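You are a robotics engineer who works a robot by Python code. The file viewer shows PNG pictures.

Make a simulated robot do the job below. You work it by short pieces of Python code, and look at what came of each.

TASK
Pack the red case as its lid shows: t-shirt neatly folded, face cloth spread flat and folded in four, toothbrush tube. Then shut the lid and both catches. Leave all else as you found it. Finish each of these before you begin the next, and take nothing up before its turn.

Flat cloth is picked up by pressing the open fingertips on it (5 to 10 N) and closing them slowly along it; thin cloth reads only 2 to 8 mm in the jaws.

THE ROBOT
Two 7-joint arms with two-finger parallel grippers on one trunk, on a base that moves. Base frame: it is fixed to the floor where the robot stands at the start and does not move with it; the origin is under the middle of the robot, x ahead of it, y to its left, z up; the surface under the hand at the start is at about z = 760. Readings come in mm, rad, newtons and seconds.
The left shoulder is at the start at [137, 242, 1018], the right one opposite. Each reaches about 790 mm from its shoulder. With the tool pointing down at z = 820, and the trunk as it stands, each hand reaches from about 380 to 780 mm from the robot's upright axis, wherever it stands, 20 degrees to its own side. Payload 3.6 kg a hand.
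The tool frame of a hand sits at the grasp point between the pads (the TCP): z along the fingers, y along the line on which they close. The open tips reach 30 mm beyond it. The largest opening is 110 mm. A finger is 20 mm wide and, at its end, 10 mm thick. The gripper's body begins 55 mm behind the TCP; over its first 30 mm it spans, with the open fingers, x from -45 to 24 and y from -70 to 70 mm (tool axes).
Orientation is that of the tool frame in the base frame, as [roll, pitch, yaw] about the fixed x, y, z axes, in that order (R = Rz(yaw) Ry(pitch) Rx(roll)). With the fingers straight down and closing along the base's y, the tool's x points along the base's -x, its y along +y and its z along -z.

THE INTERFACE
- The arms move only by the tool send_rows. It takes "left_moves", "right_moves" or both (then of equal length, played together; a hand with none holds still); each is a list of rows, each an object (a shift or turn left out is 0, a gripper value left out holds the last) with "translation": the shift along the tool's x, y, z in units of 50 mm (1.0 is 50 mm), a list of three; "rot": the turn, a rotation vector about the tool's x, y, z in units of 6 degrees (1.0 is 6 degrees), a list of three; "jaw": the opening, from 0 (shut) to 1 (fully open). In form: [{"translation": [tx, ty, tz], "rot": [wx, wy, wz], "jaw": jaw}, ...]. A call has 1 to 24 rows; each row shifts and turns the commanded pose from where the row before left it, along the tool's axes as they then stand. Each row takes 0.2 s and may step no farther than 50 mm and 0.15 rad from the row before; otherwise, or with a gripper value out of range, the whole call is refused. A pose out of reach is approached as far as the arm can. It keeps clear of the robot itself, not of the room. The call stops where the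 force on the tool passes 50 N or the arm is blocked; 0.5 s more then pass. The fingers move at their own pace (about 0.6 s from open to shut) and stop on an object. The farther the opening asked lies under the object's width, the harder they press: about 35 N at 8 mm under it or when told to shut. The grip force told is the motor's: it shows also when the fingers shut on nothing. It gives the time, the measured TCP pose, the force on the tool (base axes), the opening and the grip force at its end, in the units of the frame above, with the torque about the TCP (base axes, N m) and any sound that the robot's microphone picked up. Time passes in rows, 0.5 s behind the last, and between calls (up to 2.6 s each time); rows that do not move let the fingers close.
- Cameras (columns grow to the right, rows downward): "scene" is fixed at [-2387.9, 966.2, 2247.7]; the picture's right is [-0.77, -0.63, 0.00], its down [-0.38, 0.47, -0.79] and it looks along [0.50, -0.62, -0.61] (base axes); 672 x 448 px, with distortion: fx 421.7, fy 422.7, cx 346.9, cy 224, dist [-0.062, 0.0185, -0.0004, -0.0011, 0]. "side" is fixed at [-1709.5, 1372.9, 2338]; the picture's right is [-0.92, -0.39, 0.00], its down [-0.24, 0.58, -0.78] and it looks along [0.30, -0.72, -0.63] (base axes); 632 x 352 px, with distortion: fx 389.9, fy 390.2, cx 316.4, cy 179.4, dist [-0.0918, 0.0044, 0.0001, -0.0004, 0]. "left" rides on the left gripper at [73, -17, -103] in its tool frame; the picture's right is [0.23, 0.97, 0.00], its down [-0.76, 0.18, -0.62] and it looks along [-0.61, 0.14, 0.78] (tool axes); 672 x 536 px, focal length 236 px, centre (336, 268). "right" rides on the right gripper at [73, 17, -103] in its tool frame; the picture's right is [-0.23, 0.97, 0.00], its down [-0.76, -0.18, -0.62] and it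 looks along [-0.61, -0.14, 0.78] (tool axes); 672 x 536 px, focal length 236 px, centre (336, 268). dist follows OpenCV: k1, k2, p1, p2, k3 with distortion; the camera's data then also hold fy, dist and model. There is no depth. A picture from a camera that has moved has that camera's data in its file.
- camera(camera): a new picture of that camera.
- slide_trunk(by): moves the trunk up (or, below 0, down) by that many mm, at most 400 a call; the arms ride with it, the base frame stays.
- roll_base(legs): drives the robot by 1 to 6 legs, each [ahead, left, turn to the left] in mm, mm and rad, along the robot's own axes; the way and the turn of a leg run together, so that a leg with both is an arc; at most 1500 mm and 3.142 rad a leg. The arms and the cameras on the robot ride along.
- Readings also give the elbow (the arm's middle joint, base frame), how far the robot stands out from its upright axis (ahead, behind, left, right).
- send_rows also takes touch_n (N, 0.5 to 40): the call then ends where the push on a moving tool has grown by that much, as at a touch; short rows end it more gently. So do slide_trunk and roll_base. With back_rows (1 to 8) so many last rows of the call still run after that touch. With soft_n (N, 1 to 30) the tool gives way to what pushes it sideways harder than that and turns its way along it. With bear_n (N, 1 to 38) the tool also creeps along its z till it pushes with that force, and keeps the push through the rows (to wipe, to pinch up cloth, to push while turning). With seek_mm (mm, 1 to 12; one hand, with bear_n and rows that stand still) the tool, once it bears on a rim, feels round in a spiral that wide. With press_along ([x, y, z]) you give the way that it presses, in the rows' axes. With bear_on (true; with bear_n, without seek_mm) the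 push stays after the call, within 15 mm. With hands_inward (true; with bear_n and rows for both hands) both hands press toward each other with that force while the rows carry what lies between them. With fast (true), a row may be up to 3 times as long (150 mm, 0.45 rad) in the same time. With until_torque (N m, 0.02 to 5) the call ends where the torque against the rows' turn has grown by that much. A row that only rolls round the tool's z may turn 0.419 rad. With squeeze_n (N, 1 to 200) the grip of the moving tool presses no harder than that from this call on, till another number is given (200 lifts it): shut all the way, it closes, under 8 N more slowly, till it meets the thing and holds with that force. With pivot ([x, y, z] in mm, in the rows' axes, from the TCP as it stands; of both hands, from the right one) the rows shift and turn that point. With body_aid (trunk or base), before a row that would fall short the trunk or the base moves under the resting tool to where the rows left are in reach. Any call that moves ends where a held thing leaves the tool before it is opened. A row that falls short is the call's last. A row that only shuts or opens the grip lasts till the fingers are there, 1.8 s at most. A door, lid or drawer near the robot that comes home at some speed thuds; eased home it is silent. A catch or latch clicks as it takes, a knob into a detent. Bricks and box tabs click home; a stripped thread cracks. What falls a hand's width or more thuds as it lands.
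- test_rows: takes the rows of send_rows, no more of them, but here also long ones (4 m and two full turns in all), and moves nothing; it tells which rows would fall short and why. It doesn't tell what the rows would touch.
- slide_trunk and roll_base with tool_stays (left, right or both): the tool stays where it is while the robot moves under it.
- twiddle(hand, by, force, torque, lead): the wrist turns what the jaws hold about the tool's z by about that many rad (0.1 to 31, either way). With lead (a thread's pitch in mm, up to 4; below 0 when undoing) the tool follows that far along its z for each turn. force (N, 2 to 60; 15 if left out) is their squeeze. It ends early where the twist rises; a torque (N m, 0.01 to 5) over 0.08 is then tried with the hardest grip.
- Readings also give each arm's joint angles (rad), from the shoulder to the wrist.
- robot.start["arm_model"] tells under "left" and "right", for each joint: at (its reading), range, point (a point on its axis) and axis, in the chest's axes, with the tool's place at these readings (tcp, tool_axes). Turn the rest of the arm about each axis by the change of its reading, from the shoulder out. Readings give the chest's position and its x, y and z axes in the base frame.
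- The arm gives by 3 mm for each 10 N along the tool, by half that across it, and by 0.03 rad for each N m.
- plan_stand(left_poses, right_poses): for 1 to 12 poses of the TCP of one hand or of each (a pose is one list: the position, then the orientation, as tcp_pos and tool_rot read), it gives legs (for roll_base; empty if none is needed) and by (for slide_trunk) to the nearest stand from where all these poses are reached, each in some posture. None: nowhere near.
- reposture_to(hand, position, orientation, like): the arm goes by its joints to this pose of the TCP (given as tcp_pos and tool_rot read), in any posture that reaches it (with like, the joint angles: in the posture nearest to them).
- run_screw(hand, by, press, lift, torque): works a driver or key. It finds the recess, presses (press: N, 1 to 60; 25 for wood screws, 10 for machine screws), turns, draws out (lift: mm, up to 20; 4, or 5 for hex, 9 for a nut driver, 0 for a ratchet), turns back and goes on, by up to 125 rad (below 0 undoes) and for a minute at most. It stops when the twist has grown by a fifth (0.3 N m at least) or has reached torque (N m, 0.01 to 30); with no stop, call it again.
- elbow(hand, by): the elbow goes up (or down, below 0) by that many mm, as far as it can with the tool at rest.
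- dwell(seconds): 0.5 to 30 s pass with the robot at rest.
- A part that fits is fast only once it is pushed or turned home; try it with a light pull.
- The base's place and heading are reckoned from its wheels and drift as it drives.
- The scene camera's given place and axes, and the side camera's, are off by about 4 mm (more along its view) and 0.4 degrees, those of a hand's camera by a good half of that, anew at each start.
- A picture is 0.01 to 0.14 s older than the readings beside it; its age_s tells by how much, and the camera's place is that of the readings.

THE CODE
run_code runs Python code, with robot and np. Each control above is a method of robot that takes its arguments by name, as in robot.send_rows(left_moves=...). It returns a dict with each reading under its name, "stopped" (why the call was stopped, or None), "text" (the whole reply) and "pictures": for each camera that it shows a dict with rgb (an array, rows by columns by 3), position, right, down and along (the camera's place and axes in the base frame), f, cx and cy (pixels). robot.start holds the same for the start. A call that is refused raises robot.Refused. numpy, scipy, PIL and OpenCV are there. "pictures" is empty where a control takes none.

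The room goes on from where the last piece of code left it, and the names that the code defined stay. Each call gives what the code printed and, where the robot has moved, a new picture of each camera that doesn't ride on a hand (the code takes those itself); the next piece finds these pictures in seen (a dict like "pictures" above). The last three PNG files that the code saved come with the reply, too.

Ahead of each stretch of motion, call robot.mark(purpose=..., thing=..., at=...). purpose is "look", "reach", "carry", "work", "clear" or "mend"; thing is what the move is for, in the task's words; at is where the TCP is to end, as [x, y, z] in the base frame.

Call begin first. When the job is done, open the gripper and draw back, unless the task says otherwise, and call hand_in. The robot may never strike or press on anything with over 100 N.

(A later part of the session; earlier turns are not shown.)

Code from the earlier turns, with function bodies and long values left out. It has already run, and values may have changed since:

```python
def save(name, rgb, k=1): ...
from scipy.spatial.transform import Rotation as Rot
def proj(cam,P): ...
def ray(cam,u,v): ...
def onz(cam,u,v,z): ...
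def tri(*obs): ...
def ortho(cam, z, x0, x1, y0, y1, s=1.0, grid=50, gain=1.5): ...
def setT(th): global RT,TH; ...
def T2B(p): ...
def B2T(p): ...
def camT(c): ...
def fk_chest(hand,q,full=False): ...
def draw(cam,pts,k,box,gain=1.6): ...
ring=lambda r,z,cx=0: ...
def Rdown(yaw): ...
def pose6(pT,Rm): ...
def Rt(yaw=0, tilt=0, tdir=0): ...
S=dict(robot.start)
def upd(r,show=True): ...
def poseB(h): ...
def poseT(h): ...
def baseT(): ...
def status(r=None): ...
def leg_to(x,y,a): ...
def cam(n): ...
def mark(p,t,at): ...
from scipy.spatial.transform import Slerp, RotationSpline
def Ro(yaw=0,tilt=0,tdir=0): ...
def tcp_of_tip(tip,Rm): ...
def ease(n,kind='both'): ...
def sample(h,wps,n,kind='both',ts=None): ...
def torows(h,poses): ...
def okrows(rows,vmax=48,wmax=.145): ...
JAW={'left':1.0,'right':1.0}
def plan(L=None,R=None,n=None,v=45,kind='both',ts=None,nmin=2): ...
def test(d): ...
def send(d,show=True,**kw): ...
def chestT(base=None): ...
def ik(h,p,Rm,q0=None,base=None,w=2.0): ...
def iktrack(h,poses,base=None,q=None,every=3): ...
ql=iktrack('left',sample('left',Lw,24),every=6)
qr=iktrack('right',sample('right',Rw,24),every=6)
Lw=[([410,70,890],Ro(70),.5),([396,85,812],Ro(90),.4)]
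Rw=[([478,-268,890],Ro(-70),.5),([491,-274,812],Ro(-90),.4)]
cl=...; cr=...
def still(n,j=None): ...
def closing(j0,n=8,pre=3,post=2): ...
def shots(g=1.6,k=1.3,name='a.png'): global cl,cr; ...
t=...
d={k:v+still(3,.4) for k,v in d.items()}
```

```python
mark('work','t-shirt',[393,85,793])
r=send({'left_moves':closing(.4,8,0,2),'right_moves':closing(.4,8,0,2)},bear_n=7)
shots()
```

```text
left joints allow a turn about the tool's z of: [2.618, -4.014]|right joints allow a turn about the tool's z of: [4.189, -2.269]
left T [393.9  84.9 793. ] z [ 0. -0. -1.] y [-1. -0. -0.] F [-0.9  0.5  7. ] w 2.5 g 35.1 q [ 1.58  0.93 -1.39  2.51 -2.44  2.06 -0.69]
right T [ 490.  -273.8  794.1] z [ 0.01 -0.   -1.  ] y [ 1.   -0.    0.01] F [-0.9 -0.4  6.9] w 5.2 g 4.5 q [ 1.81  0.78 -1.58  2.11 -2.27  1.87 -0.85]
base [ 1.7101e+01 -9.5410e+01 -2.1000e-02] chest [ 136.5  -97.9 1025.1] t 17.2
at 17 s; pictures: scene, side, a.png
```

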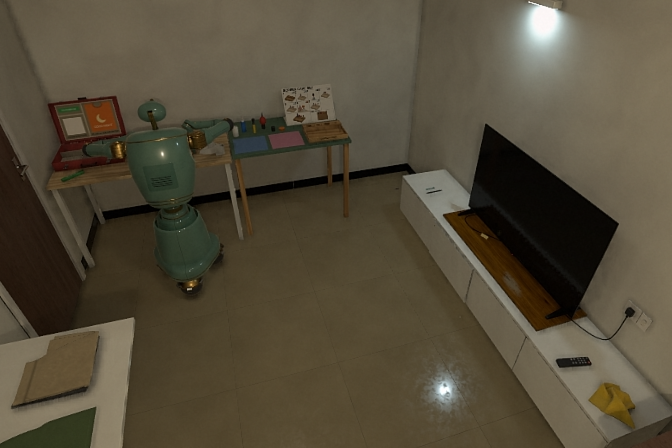

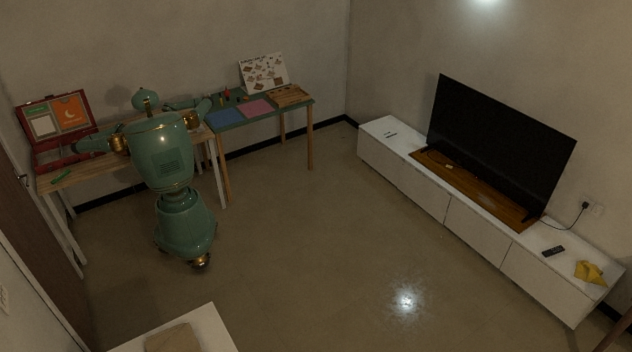

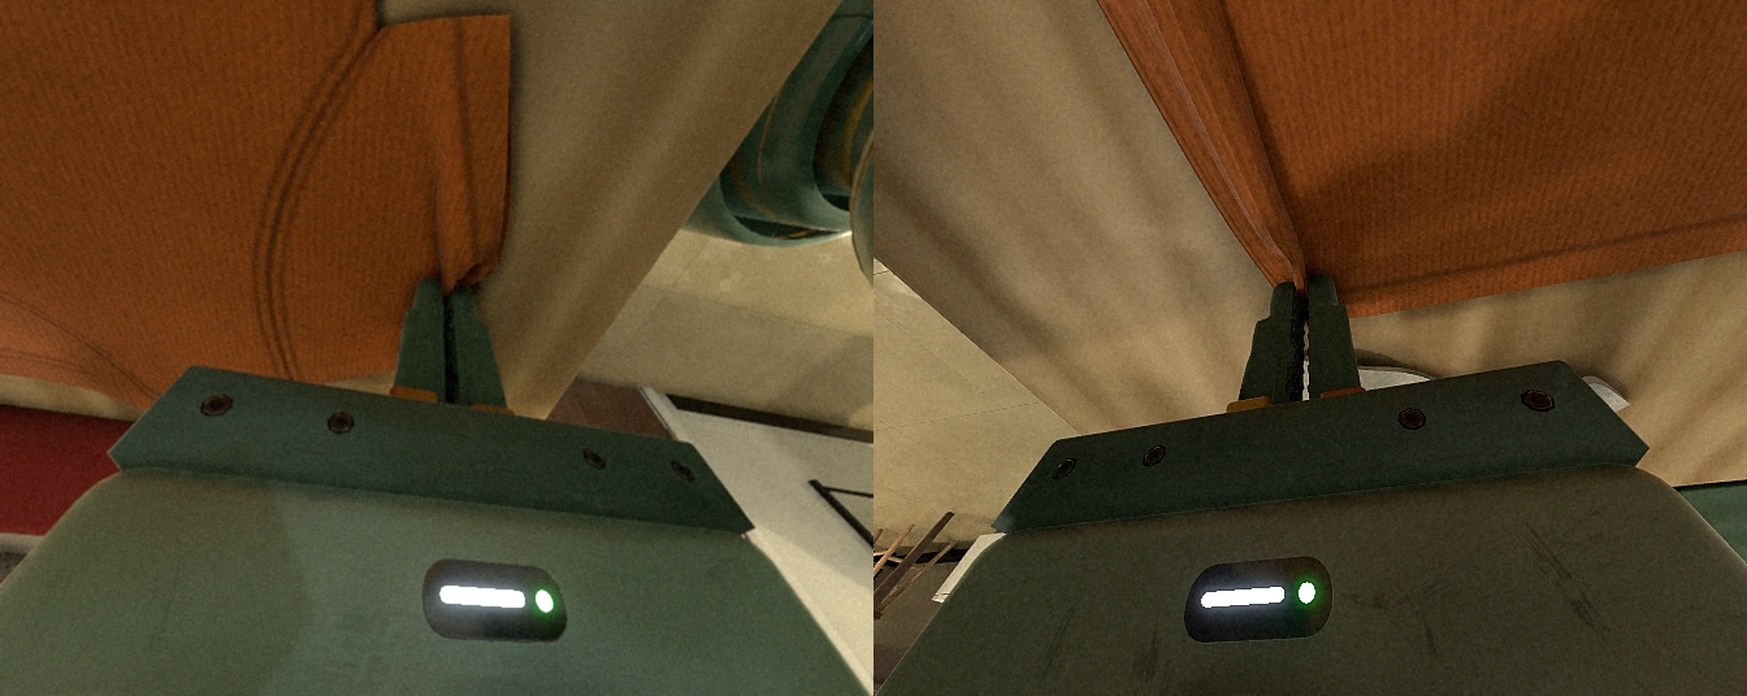

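```python
mark('work','t-shirt',[306,85,808])
r=send(plan([([397,85,808],)],[([493,-274,808],)],n=2))
print(S['left_gripper_width'],S['right_gripper_width'],S['right_finger_force'])
if min(S['left_gripper_width'],S['right_gripper_width'])>1.2 and S['right_finger_force']>20:
    b=baseT(); r=upd(robot.roll_base(legs=[leg_to(b[0]-90,b[1],b[2])]))
shots()
save('b.png',np.hstack([ortho(cl,762,250,750,-100,300,2,gain=1.8),ortho(cr,762,250,750,-400,0,2,gain=1.8)]))
```

```text
left joints allow a turn about the tool's z of: [2.618, -4.014]|right joints allow a turn about the tool's z of: [4.363, -2.269]
left T [396.7  84.4 805.1] z [ 0. -0. -1.] y [-1. -0. -0.] F [ 0.   0.5 -0.7] w 2.5 g 35.4 q [ 1.61  0.93 -1.37  2.51 -2.41  2.08 -0.7 ]
right T [ 493.4 -274.   805. ] z [ 0. -0. -1.] y [ 1. -0.  0.] F [ 0.1  0.3 -0.1] w 3.5 g 34.9 q [ 1.84  0.78 -1.57  2.11 -2.25  1.89 -0.87]
base [ 1.7101e+01 -9.5410e+01 -2.1000e-02] chest [ 137.7  -97.7 1024.7] t 18.4
2.5 3.5 34.9
left T [306.4  85.  804.7] z [-0. -0. -1.] y [-1. -0.  0.] F [-0.1  0.4 -0.6] w 2.5 g 34.6 q [ 1.61  0.93 -1.37  2.51 -2.41  2.08 -0.7 ]
right T [ 402.7 -274.1  804.7] z [-0.  0. -1.] y [ 1. -0. -0.] F [ 0.1  0.2 -0.1] w 3.5 g 35.0 q [ 1.83  0.78 -1.57  2.1  -2.24  1.89 -0.87]
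base [-7.2982e+01 -9.5195e+01 -2.0000e-02] chest [  47.6  -97.5 1025. ] t 20.0
at 20 s; pictures: scene, side, a.png, b.png
```

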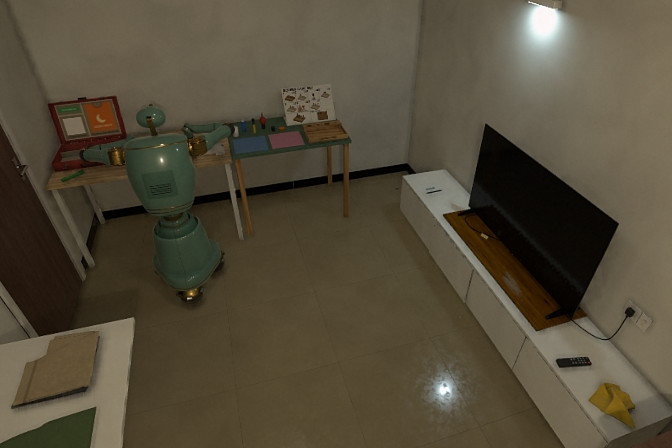

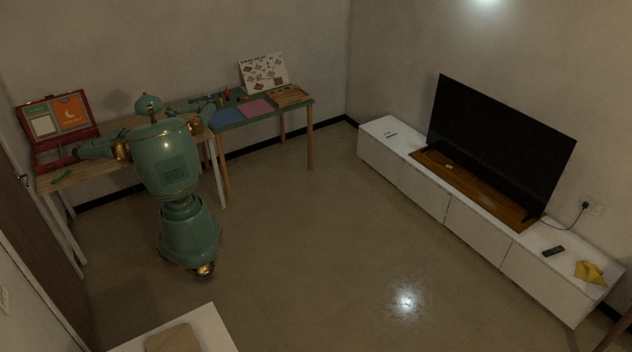

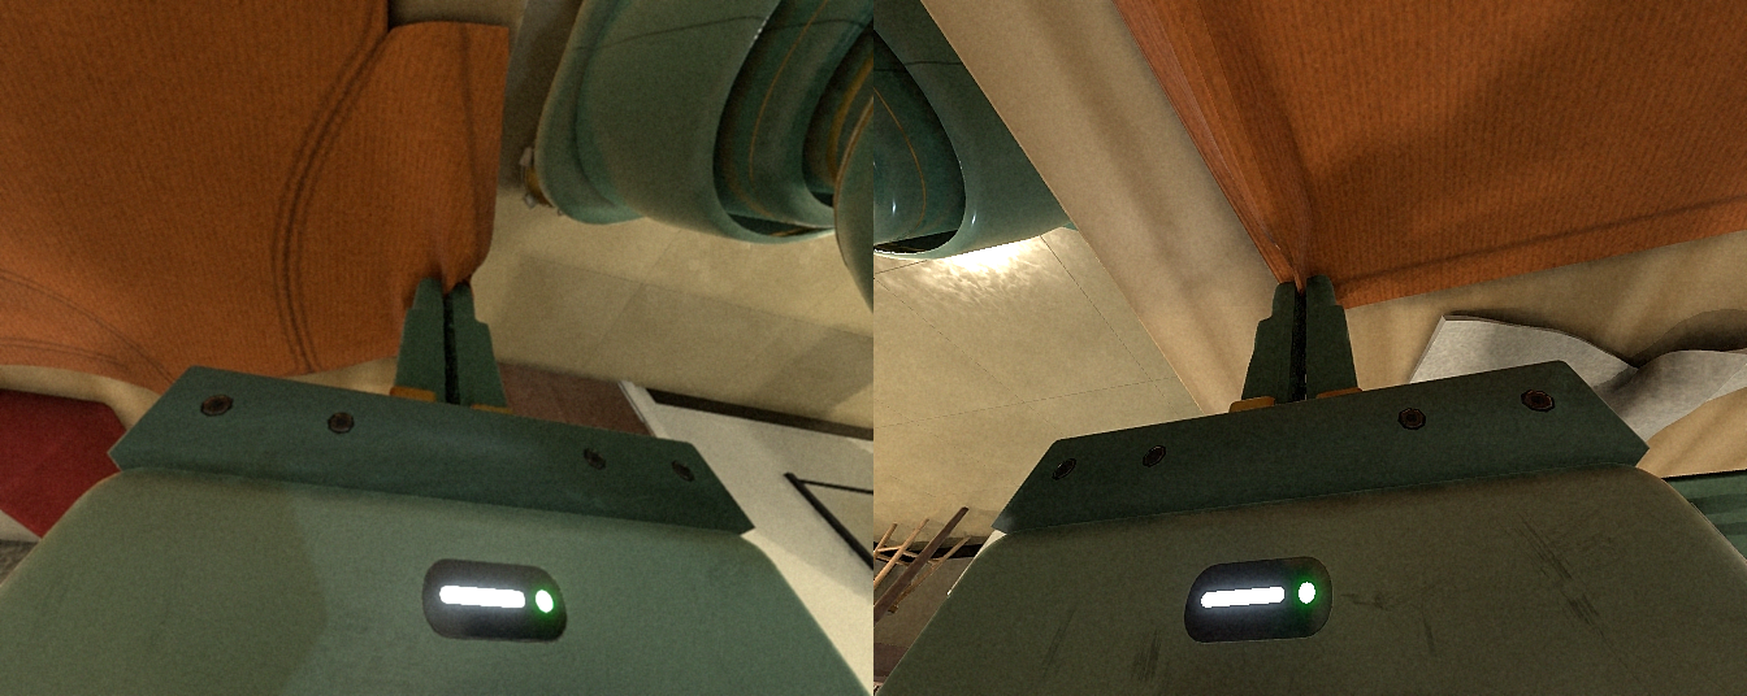

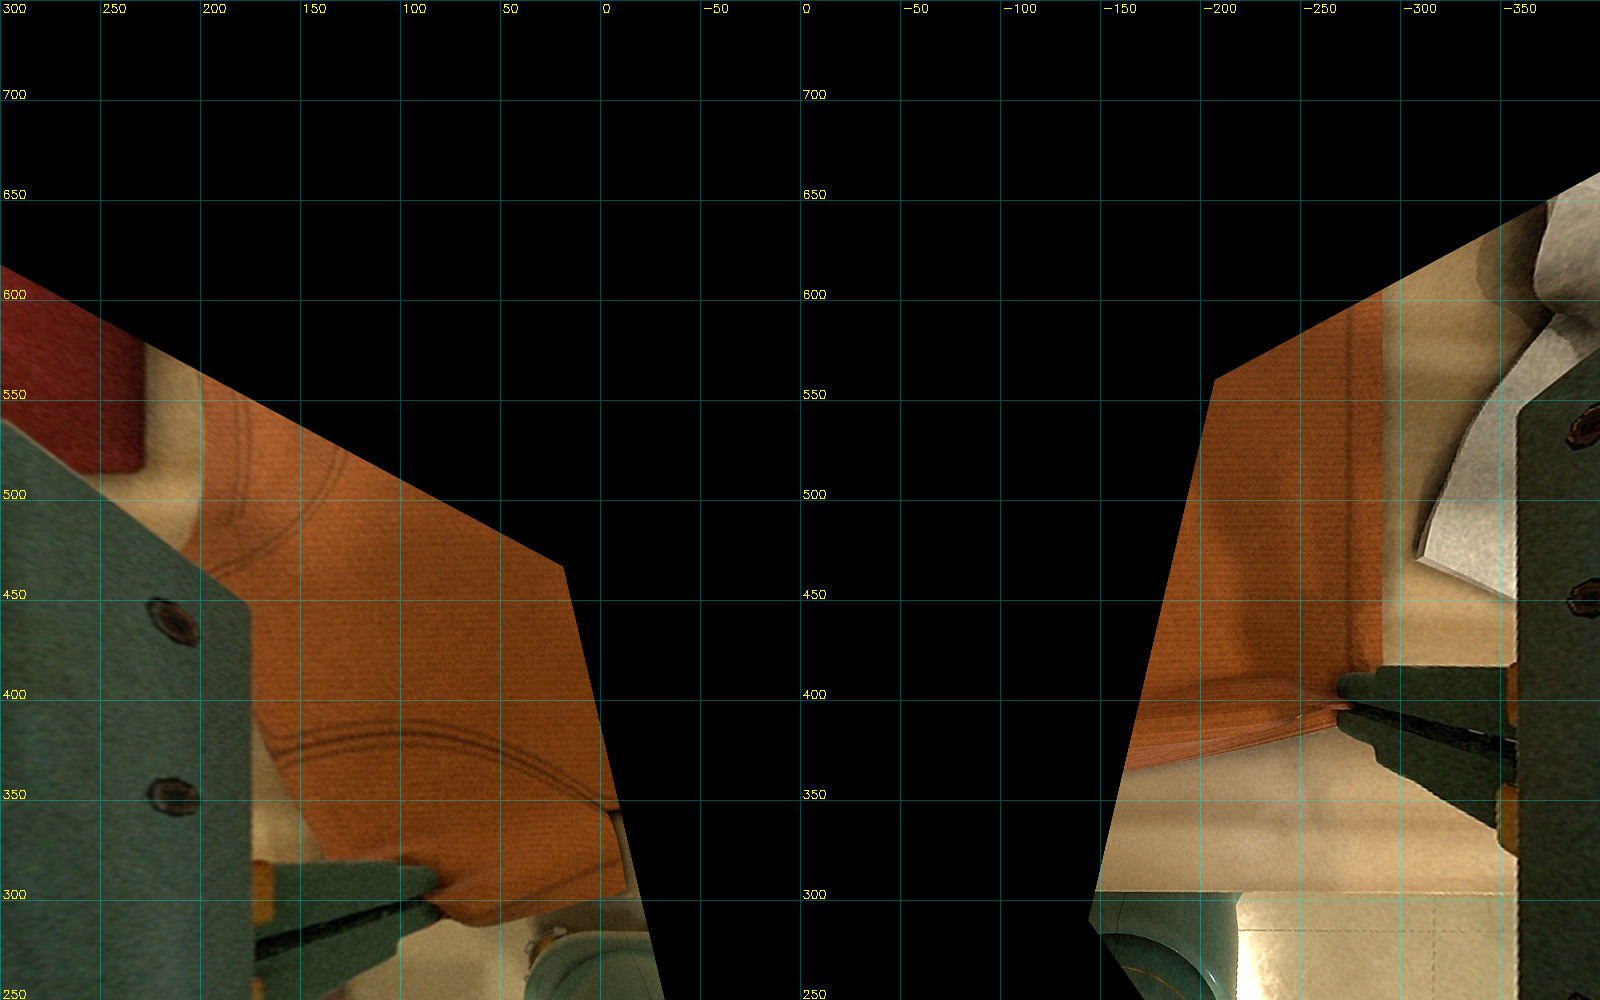

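```python
ZT=763.
def arc(h,end,H,R1,n,z1=12,jaw=0,tip0=None,ks=8):
    "tip goes on a half ellipse from where it is to end (x,y), H high; tool turns to R1"
    p0,R0=poseT(h); t0=p0+30*R0[:,2]; e=np.array([end[0],end[1],ZT+z1])
    sl=Slerp([0,1],Rot.from_matrix([R0,R1])); out=[]
    for u in ease(n):
        a=np.pi*u; f=0.75*(0.5-0.5*np.cos(a))+0.25*u
        tip=t0+(e-t0)*f+np.array([0,0,H*np.sin(a)])
        Rm=sl(np.clip(u,0,1)).as_matrix(); out.append((tcp_of_tip(tip,Rm),Rm,jaw))
    return out
PL=arc('left',(560,85),100,Ro(90,20,180),14,z1=16); PR=arc('right',(468,-274),28,Ro(-90,32,180),14,z1=16)
d={'left_moves':torows('left',PL),'right_moves':torows('right',PR)}
print(okrows(d['left_moves']),okrows(d['right_moves'])); t=test(d)
if 'every row' in t['text'] and okrows(d['left_moves']):
    mark('work','t-shirt',PL[-1][0]); send(d); shots()
    save('b.png',np.hstack([ortho(cl,768,300,750,-100,300,2,gain=1.8),ortho(cr,768,300,750,-400,0,2,gain=1.8)]))
```

```text
True True
14 rows: every row is in reach
left joints allow a turn about the tool's z of: [1.222, -5.061]|right joints allow a turn about the tool's z of: [4.887, -1.396]
left T [569.6  85.  807.7] z [-0.33  0.   -0.94] y [-0.94 -0.    0.33] F [-0.5 -0.8  0.5] w 2.5 g 34.8 q [ 1.89  0.34 -1.68  0.89 -2.11  2.21 -1.77]
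right T [ 483.9 -274.   805.1] z [-0.53  0.   -0.85] y [ 0.85  0.   -0.53] F [0.2 0.5 0.5] w 3.5 g 34.9 q [ 1.92  0.42 -1.79  1.19 -1.91  2.25 -1.62]
base [-7.3037e+01 -9.5111e+01 -2.0000e-02] chest [  47.2  -97.6 1025.1] t 23.3
at 23 s; pictures: scene, side, a.png, b.png
```

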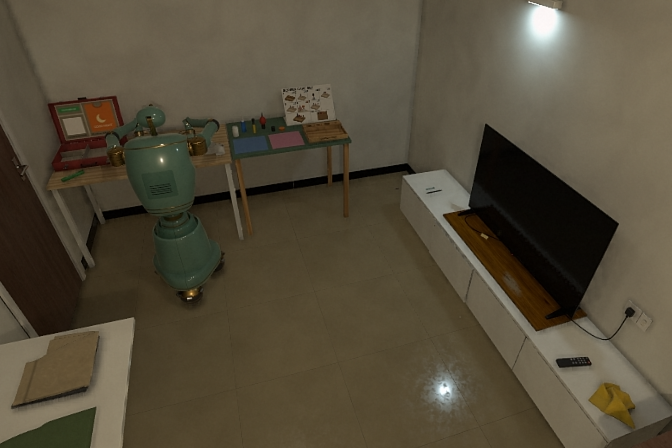

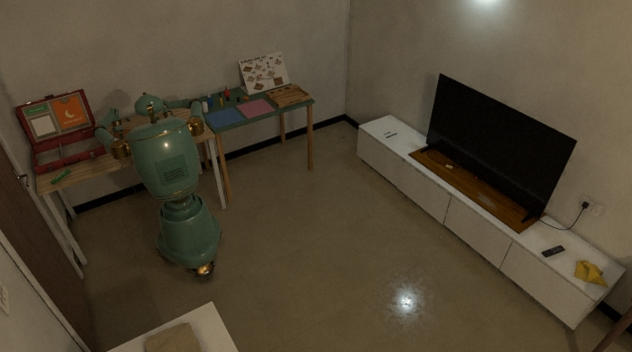

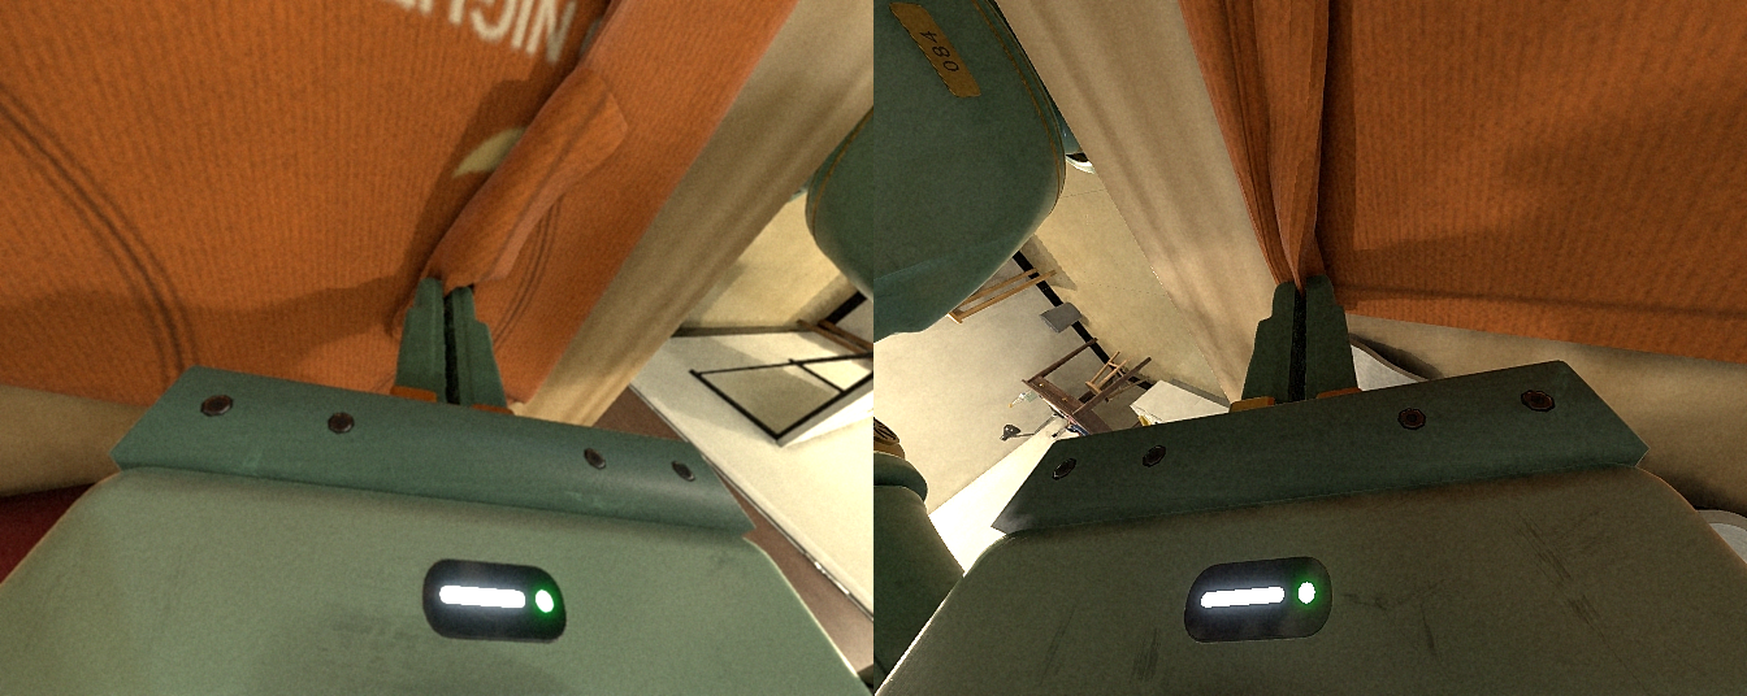

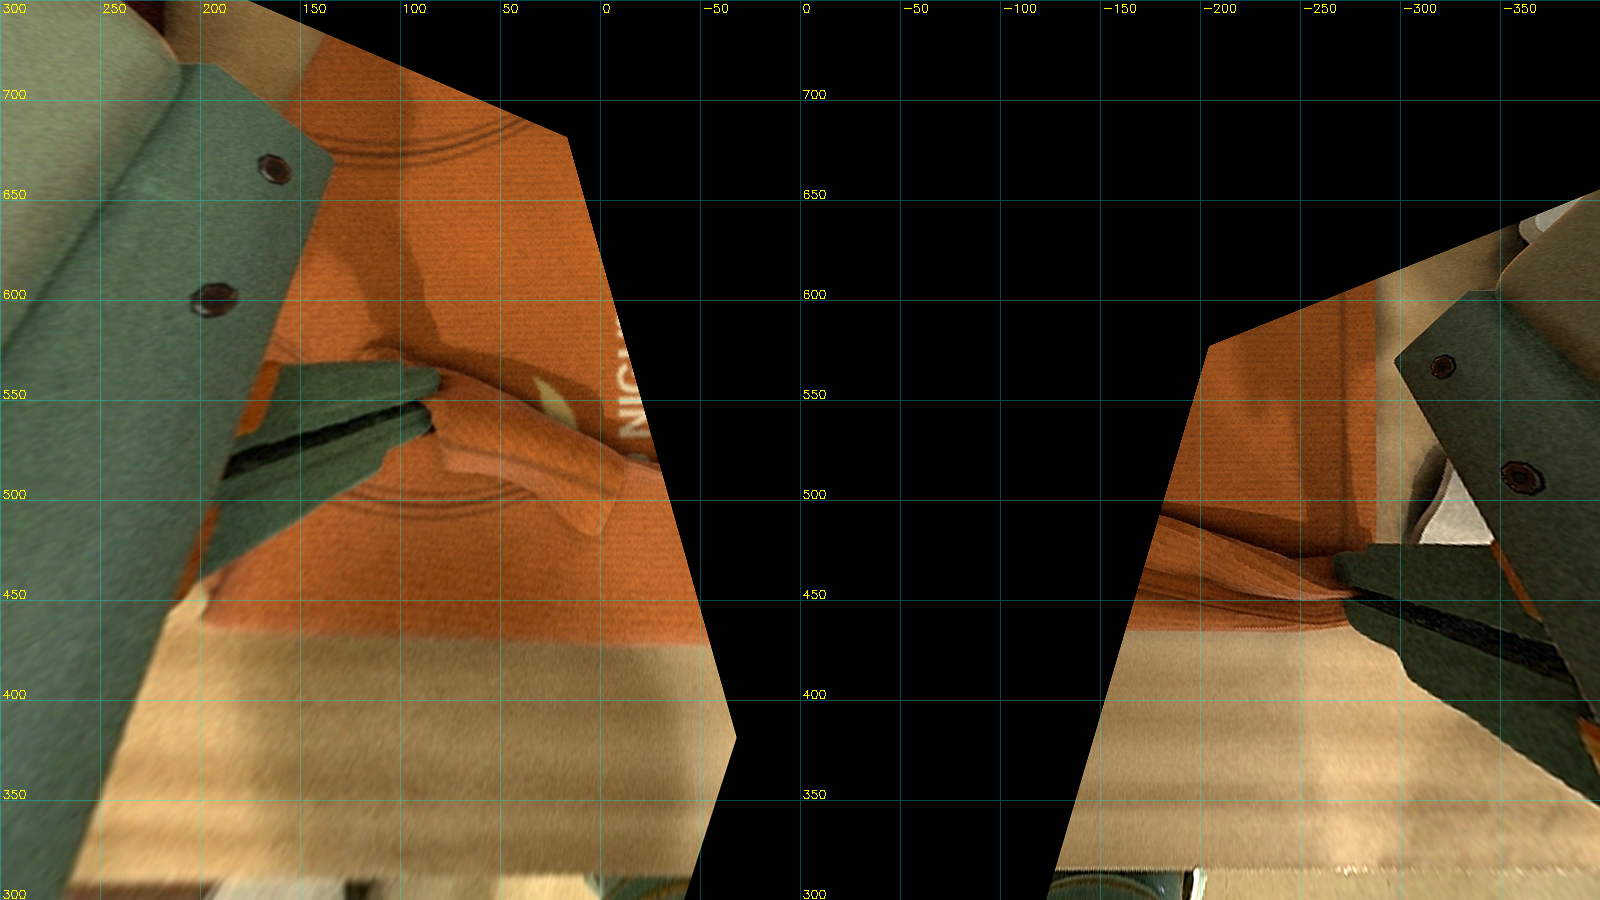

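```python
def W(tip,Rm,j=None): return (tcp_of_tip(tip,Rm),Rm,j)
Lw=[W([562,85,780],Ro(90,16,180),.22),W([590,85,777],Ro(90,6,180),.24),W([618,85,779],Ro(90),.24),W([632,85,830],Ro(90),.24),W([600,60,930],Ro(90),.24)]
Rw=[W([470,-274,781],Ro(-90,24,180),.22),W([498,-274,777],Ro(-90,10,180),.24),W([530,-274,779],Ro(-90),.24),W([550,-274,830],Ro(-90),.24),W([570,-250,930],Ro(-90),.24)]
d=plan(Lw,Rw,n=17,ts=[.2,.38,.55,.72,1],kind='lin'); print([okrows(v) for v in d.values()]); t=test(d)
if 'every row' in t['text']:
    mark('clear','t-shirt',Lw[-1][0]); send(d); shots()
    save('b.png',np.hstack([ortho(cl,768,350,850,-150,270,2,gain=1.8),ortho(cr,768,350,850,-400,20,2,gain=1.8)]))
```

```text
[True, True]
17 rows: every row is in reach
left joints allow a turn about the tool's z of: [1.396, -4.887]|right joints allow a turn about the tool's z of: [4.887, -1.571]
left T [601.4  60.1 959.7] z [-0. -0. -1.] y [-1. -0.  0.] F [ 0.2  0.5 -0.6] w 24.5 g 0.1 q [ 2.15  0.35 -1.58  1.01 -2.18  2.19 -1.65]
right T [ 570.4 -250.1  959.7] z [-0.  0. -1.] y [ 1. -0. -0.] F [ 0.  -0.2  0.1] w 24.5 g 0.1 q [ 2.21  0.37 -1.67  1.16 -2.03  2.1  -1.51]
base [-7.3120e+01 -9.5166e+01 -2.0000e-02] chest [  47.3  -97.7 1025.4] t 27.2
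at 27 s; pictures: scene, side, a.png, b.png
```

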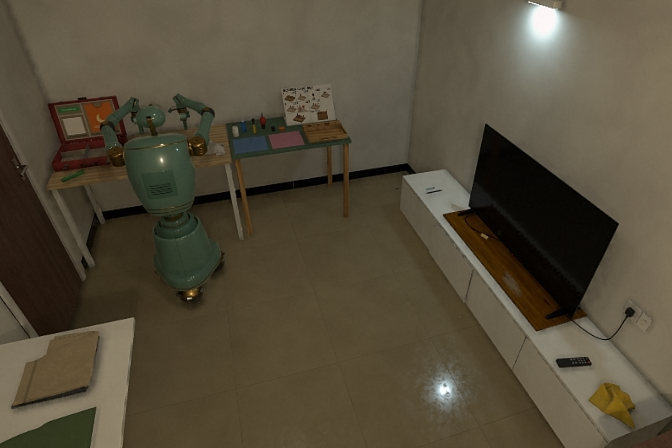

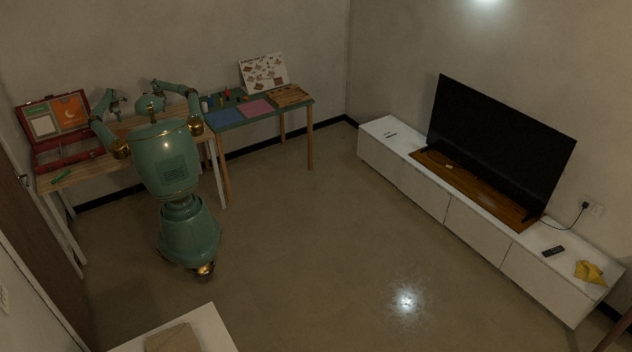

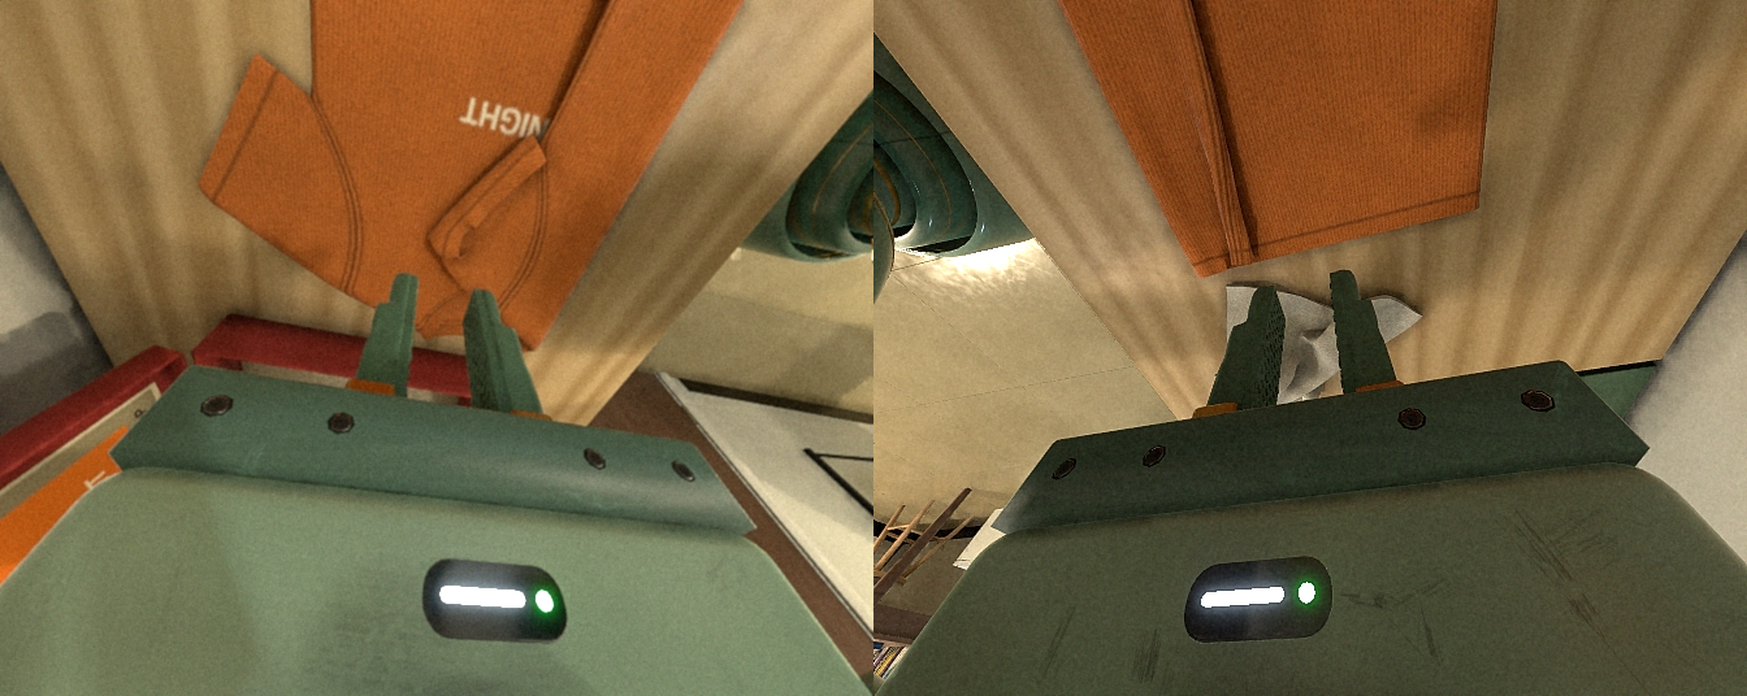

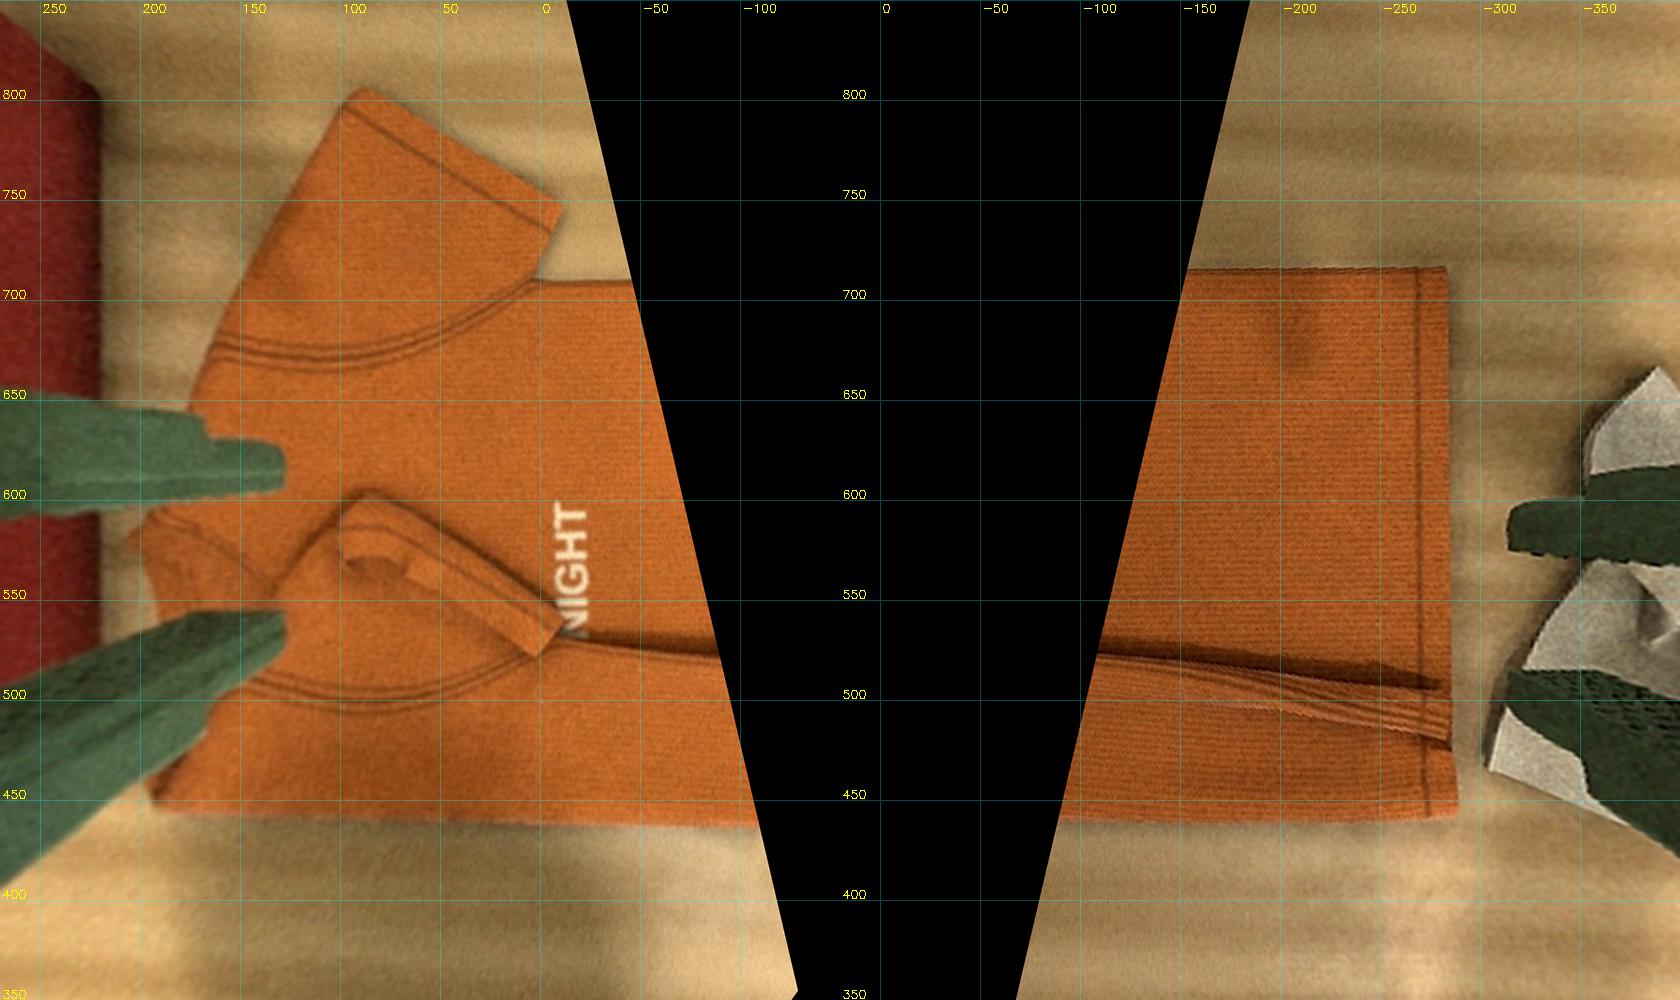

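```python
mark('reach','t-shirt',[784,88,812])
r=upd(robot.roll_base(legs=[leg_to(55,-50,np.radians(-8))]))
Lw=[([778,78,880],Ro(90),.24),([783,87,812],Ro(90),.24)]
Rw=[([692,-272,880],Ro(-90),.24),([694,-270,812],Ro(-90),.24)]
d=plan(Lw,Rw,v=38); t=test(d)
if 'every row' in t['text'] and not r['stopped']:
    send(d); shots()
    save('b.png',np.hstack([ortho(cl,764,670,890,-20,220,3,gain=1.8),ortho(cr,764,590,810,-400,-160,3,gain=1.8)]))
```

```text
left T [741.6  26.6 959.9] z [-0. -0. -1.] y [-0.99  0.12  0.  ] F [-0.1 -0.1  0.1] w 24.5 g 0.1 q [ 2.15  0.35 -1.58  1.01 -2.18  2.19 -1.65]
right T [ 674.8 -278.4  959.5] z [-0.  0. -1.] y [ 0.99 -0.11 -0.  ] F [-0.  -0.1  0.1] w 24.5 g 0.1 q [ 2.21  0.37 -1.67  1.17 -2.03  2.1  -1.5 ]
base [ 55.051 -51.104  -0.129] chest [ 172.8  -67.  1025.4] t 30.5
6 rows: every row is in reach
left joints allow a turn about the tool's z of: [1.396, -4.712]|right joints allow a turn about the tool's z of: [4.712, -1.571]
left T [782.5  87.2 811.3] z [-0. -0. -1.] y [-1. -0.  0.] F [ 0.2  0.5 -0.1] w 24.5 g 0.0 q [ 1.87  0.42 -1.56  0.91 -2.2   1.88 -1.55]
right T [ 693.8 -269.8  812.2] z [-0.  0. -1.] y [ 1. -0. -0.] F [0.  0.  0.2] w 24.5 g 0.0 q [ 1.93  0.34 -1.68  1.14 -2.07  1.8  -1.47]
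base [ 54.968 -51.16   -0.129] chest [ 172.8  -66.7 1025.4] t 32.1
at 32 s; pictures: scene, side, a.png, b.png
```

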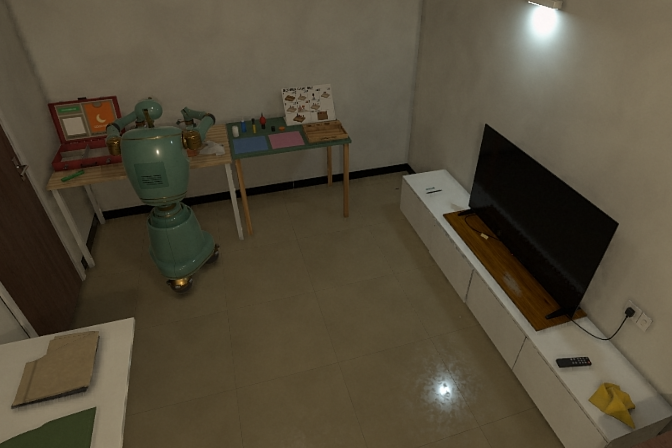

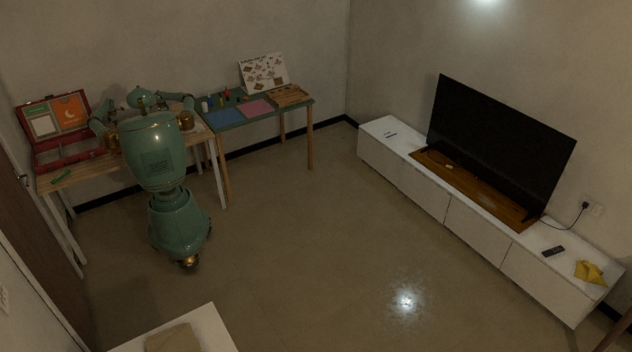

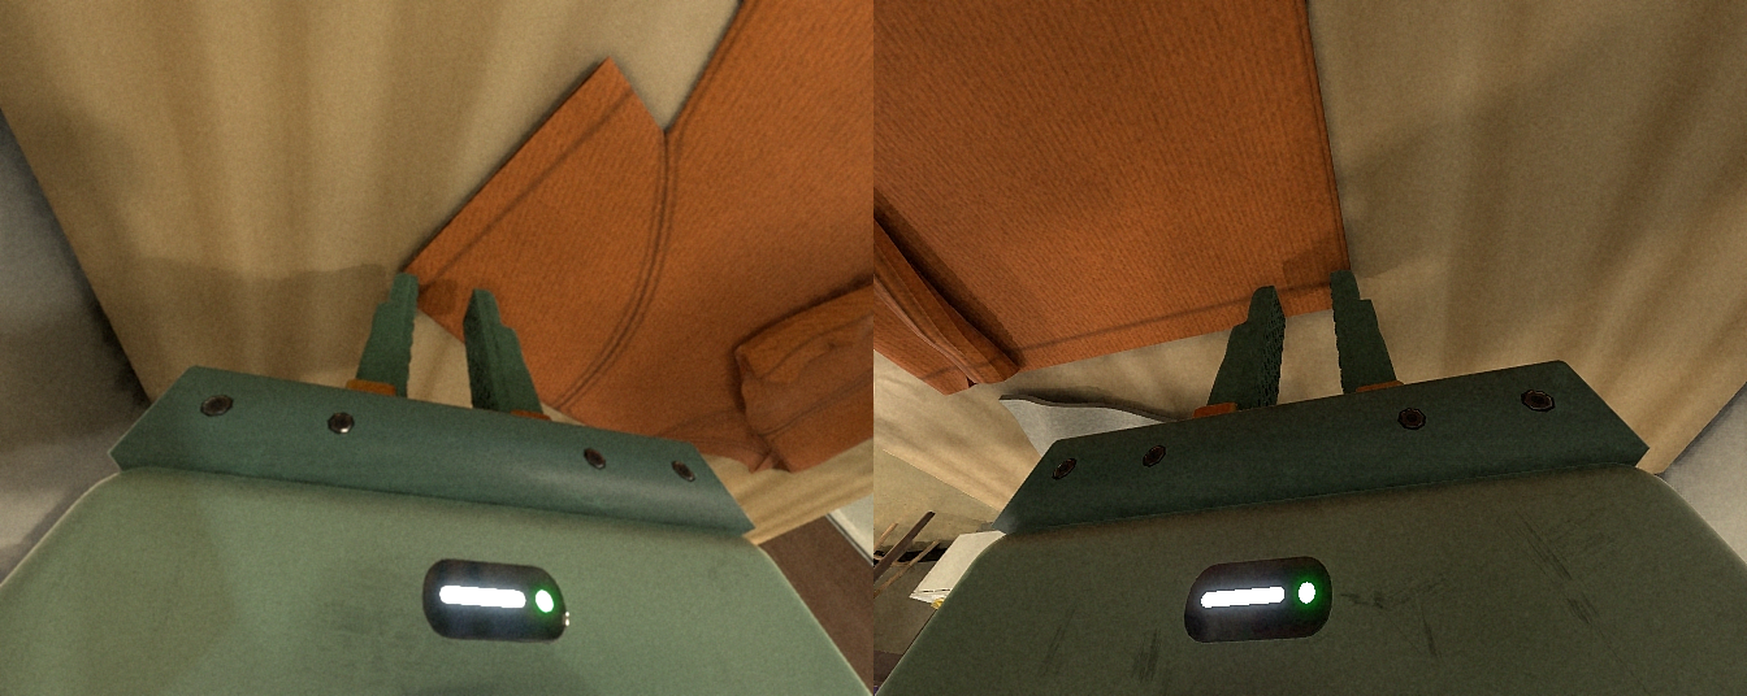

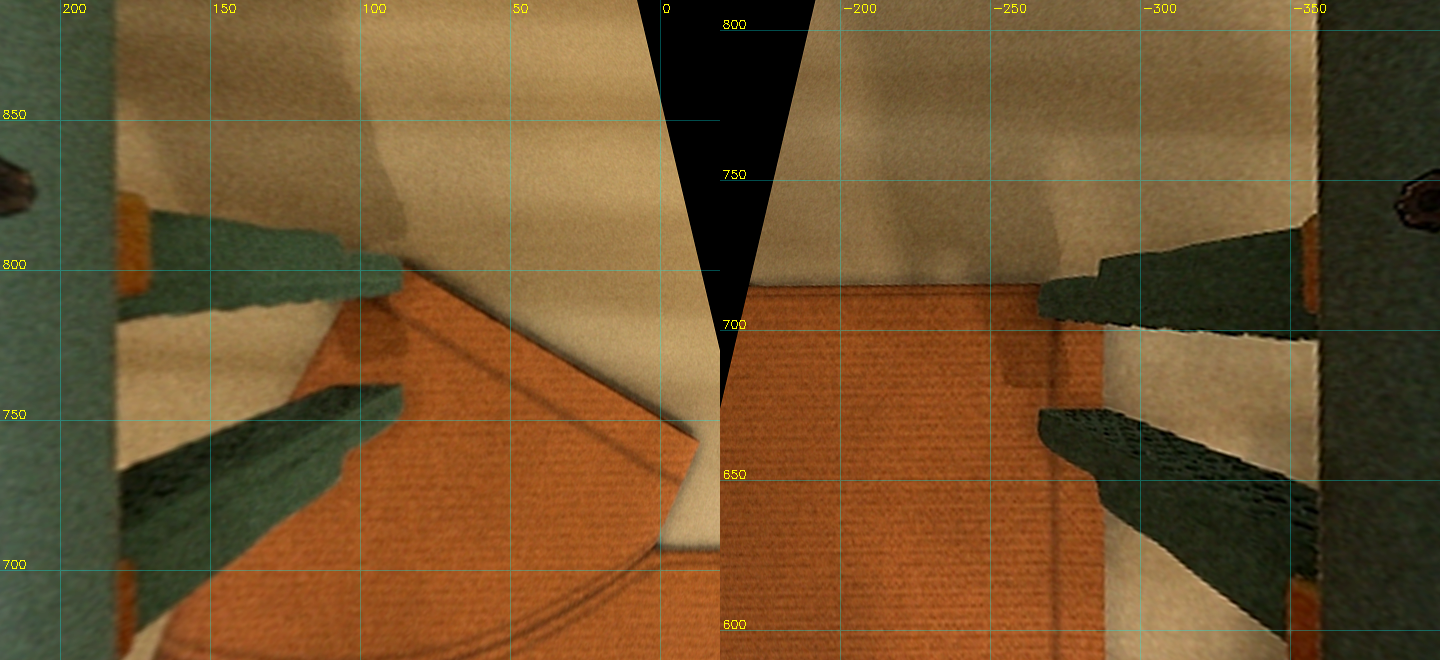

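```python
def pinch(Lp=None,Rp=None,n=4,F=7):
    d=plan(Lp and [Lp],Rp and [Rp],n=2)
    d={k:v+still(3,JAW[k.split('_')[0]]) for k,v in d.items()}
    r=send(d,bear_n=F,show=False)
    print('touch',[ (h,np.round(poseT(h)[0],1),S[h+'_wrist_force']) for h in('left','right') if h+'_moves' in d])
    if r['stopped']: return r
    return send({k:closing(JAW[k.split('_')[0]],n,0,2) for k in d},bear_n=F)
mark('work','t-shirt',[782,88,793])
pinch(([782,88,797],),([693,-271,797],))
shots()
```

```text
touch [('left', array([782.2,  88.1, 792.9]), [-0.8, 2.2, 9.6]), ('right', array([ 693.2, -270.6,  794.8]), [0.4, -1.5, 7.4])]
left joints allow a turn about the tool's z of: [1.396, -4.712]|right joints allow a turn about the tool's z of: [4.712, -1.571]
left T [781.9  87.6 793. ] z [ 0.01 -0.   -1.  ] y [-1.   -0.01 -0.01] F [-1.2 -0.5  7.8] w 0.0 g 19.2 q [ 1.83  0.42 -1.55  0.9  -2.2   1.84 -1.53]
right T [ 693.1 -270.5  795.1] z [ 0.  0. -1.] y [ 1. -0.  0.] F [-0.5  0.   6.4] w 2.2 g 34.8 q [ 1.9   0.34 -1.68  1.14 -2.08  1.76 -1.45]
base [ 54.968 -51.16   -0.129] chest [ 171.8  -66.8 1025.7] t 40.1
at 40 s; pictures: scene, side, a.png
```

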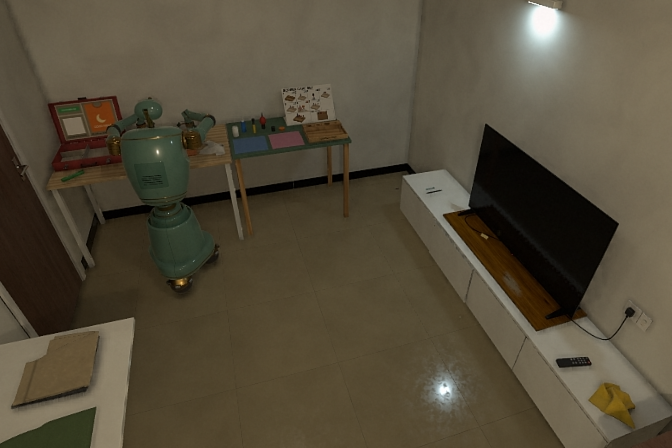

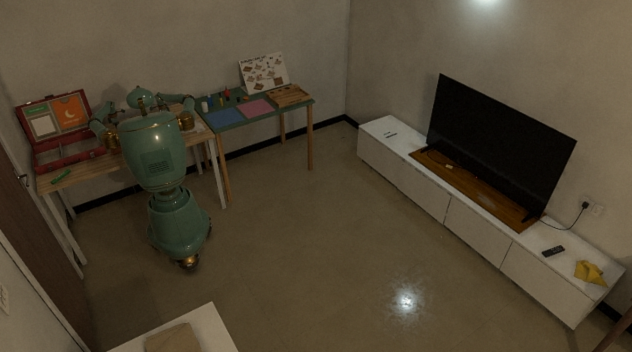

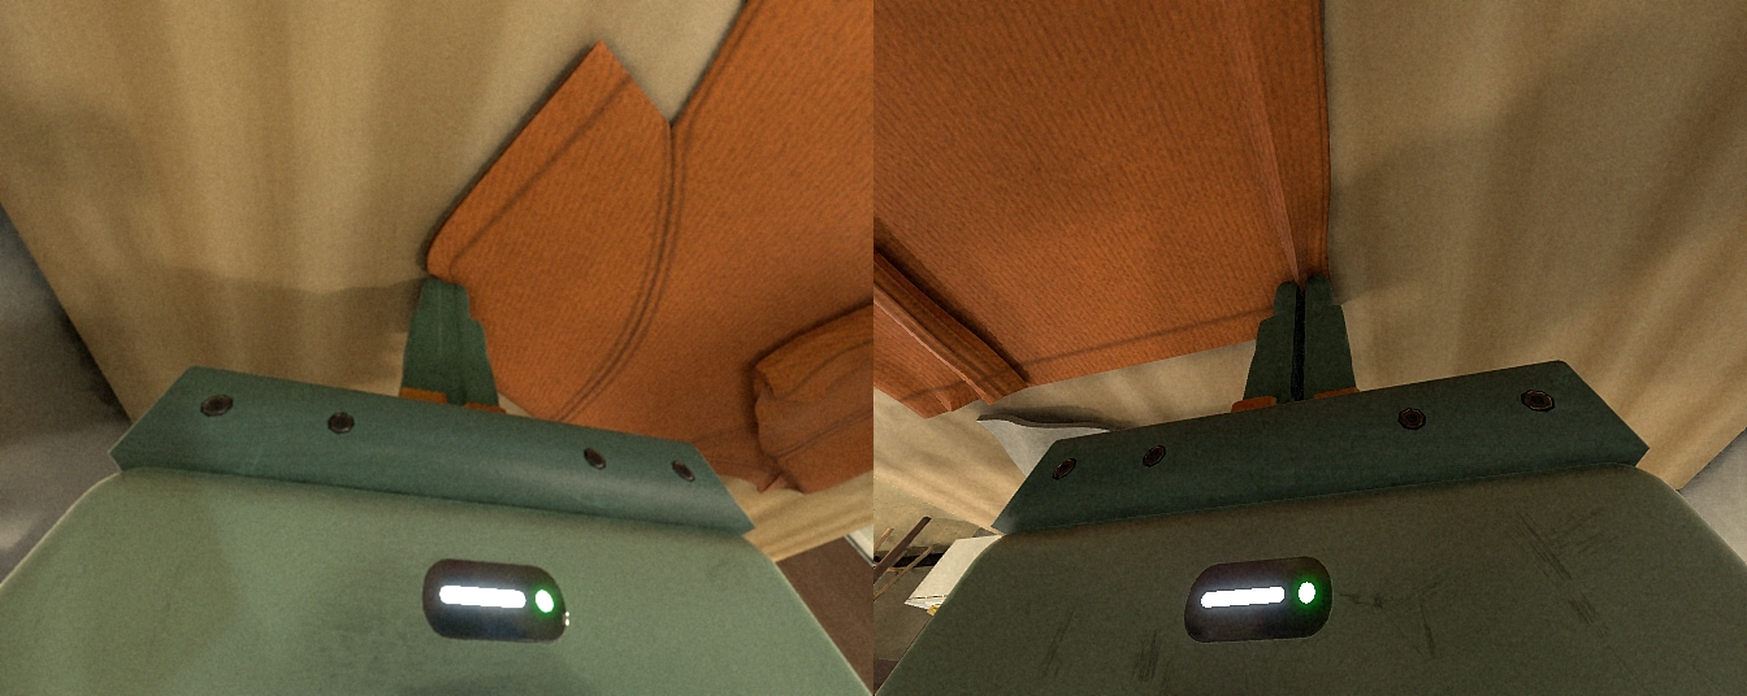

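```python
mark('mend','t-shirt',[770,82,808])
d=plan([([781,87,804],Ro(90),.05),([772,83,809],Ro(90),.34)],None,n=4,ts=[.4,1],kind='lin'); send(d); shots()
save('b.png',ortho(cl,764,670,890,-20,220,3,gain=1.8))
```

```text
left joints allow a turn about the tool's z of: [1.571, -4.712]
left T [772.3  83.5 805.1] z [-0.  0. -1.] y [-1.  0.  0.] F [0.4 0.9 0.1] w 37.0 g 0.0 q [ 1.86  0.45 -1.56  0.98 -2.2   1.87 -1.5 ]
right T [ 693.3 -270.4  795. ] z [-0.  0. -1.] y [ 1. -0. -0.] F [-1.5 -0.4  7.8] w 2.2 g 35.2 q [ 1.9   0.34 -1.68  1.14 -2.08  1.77 -1.45]
base [ 54.968 -51.16   -0.129] chest [ 172.4  -66.6 1025.5] t 41.7
at 42 s; pictures: scene, side, a.png, b.png
```

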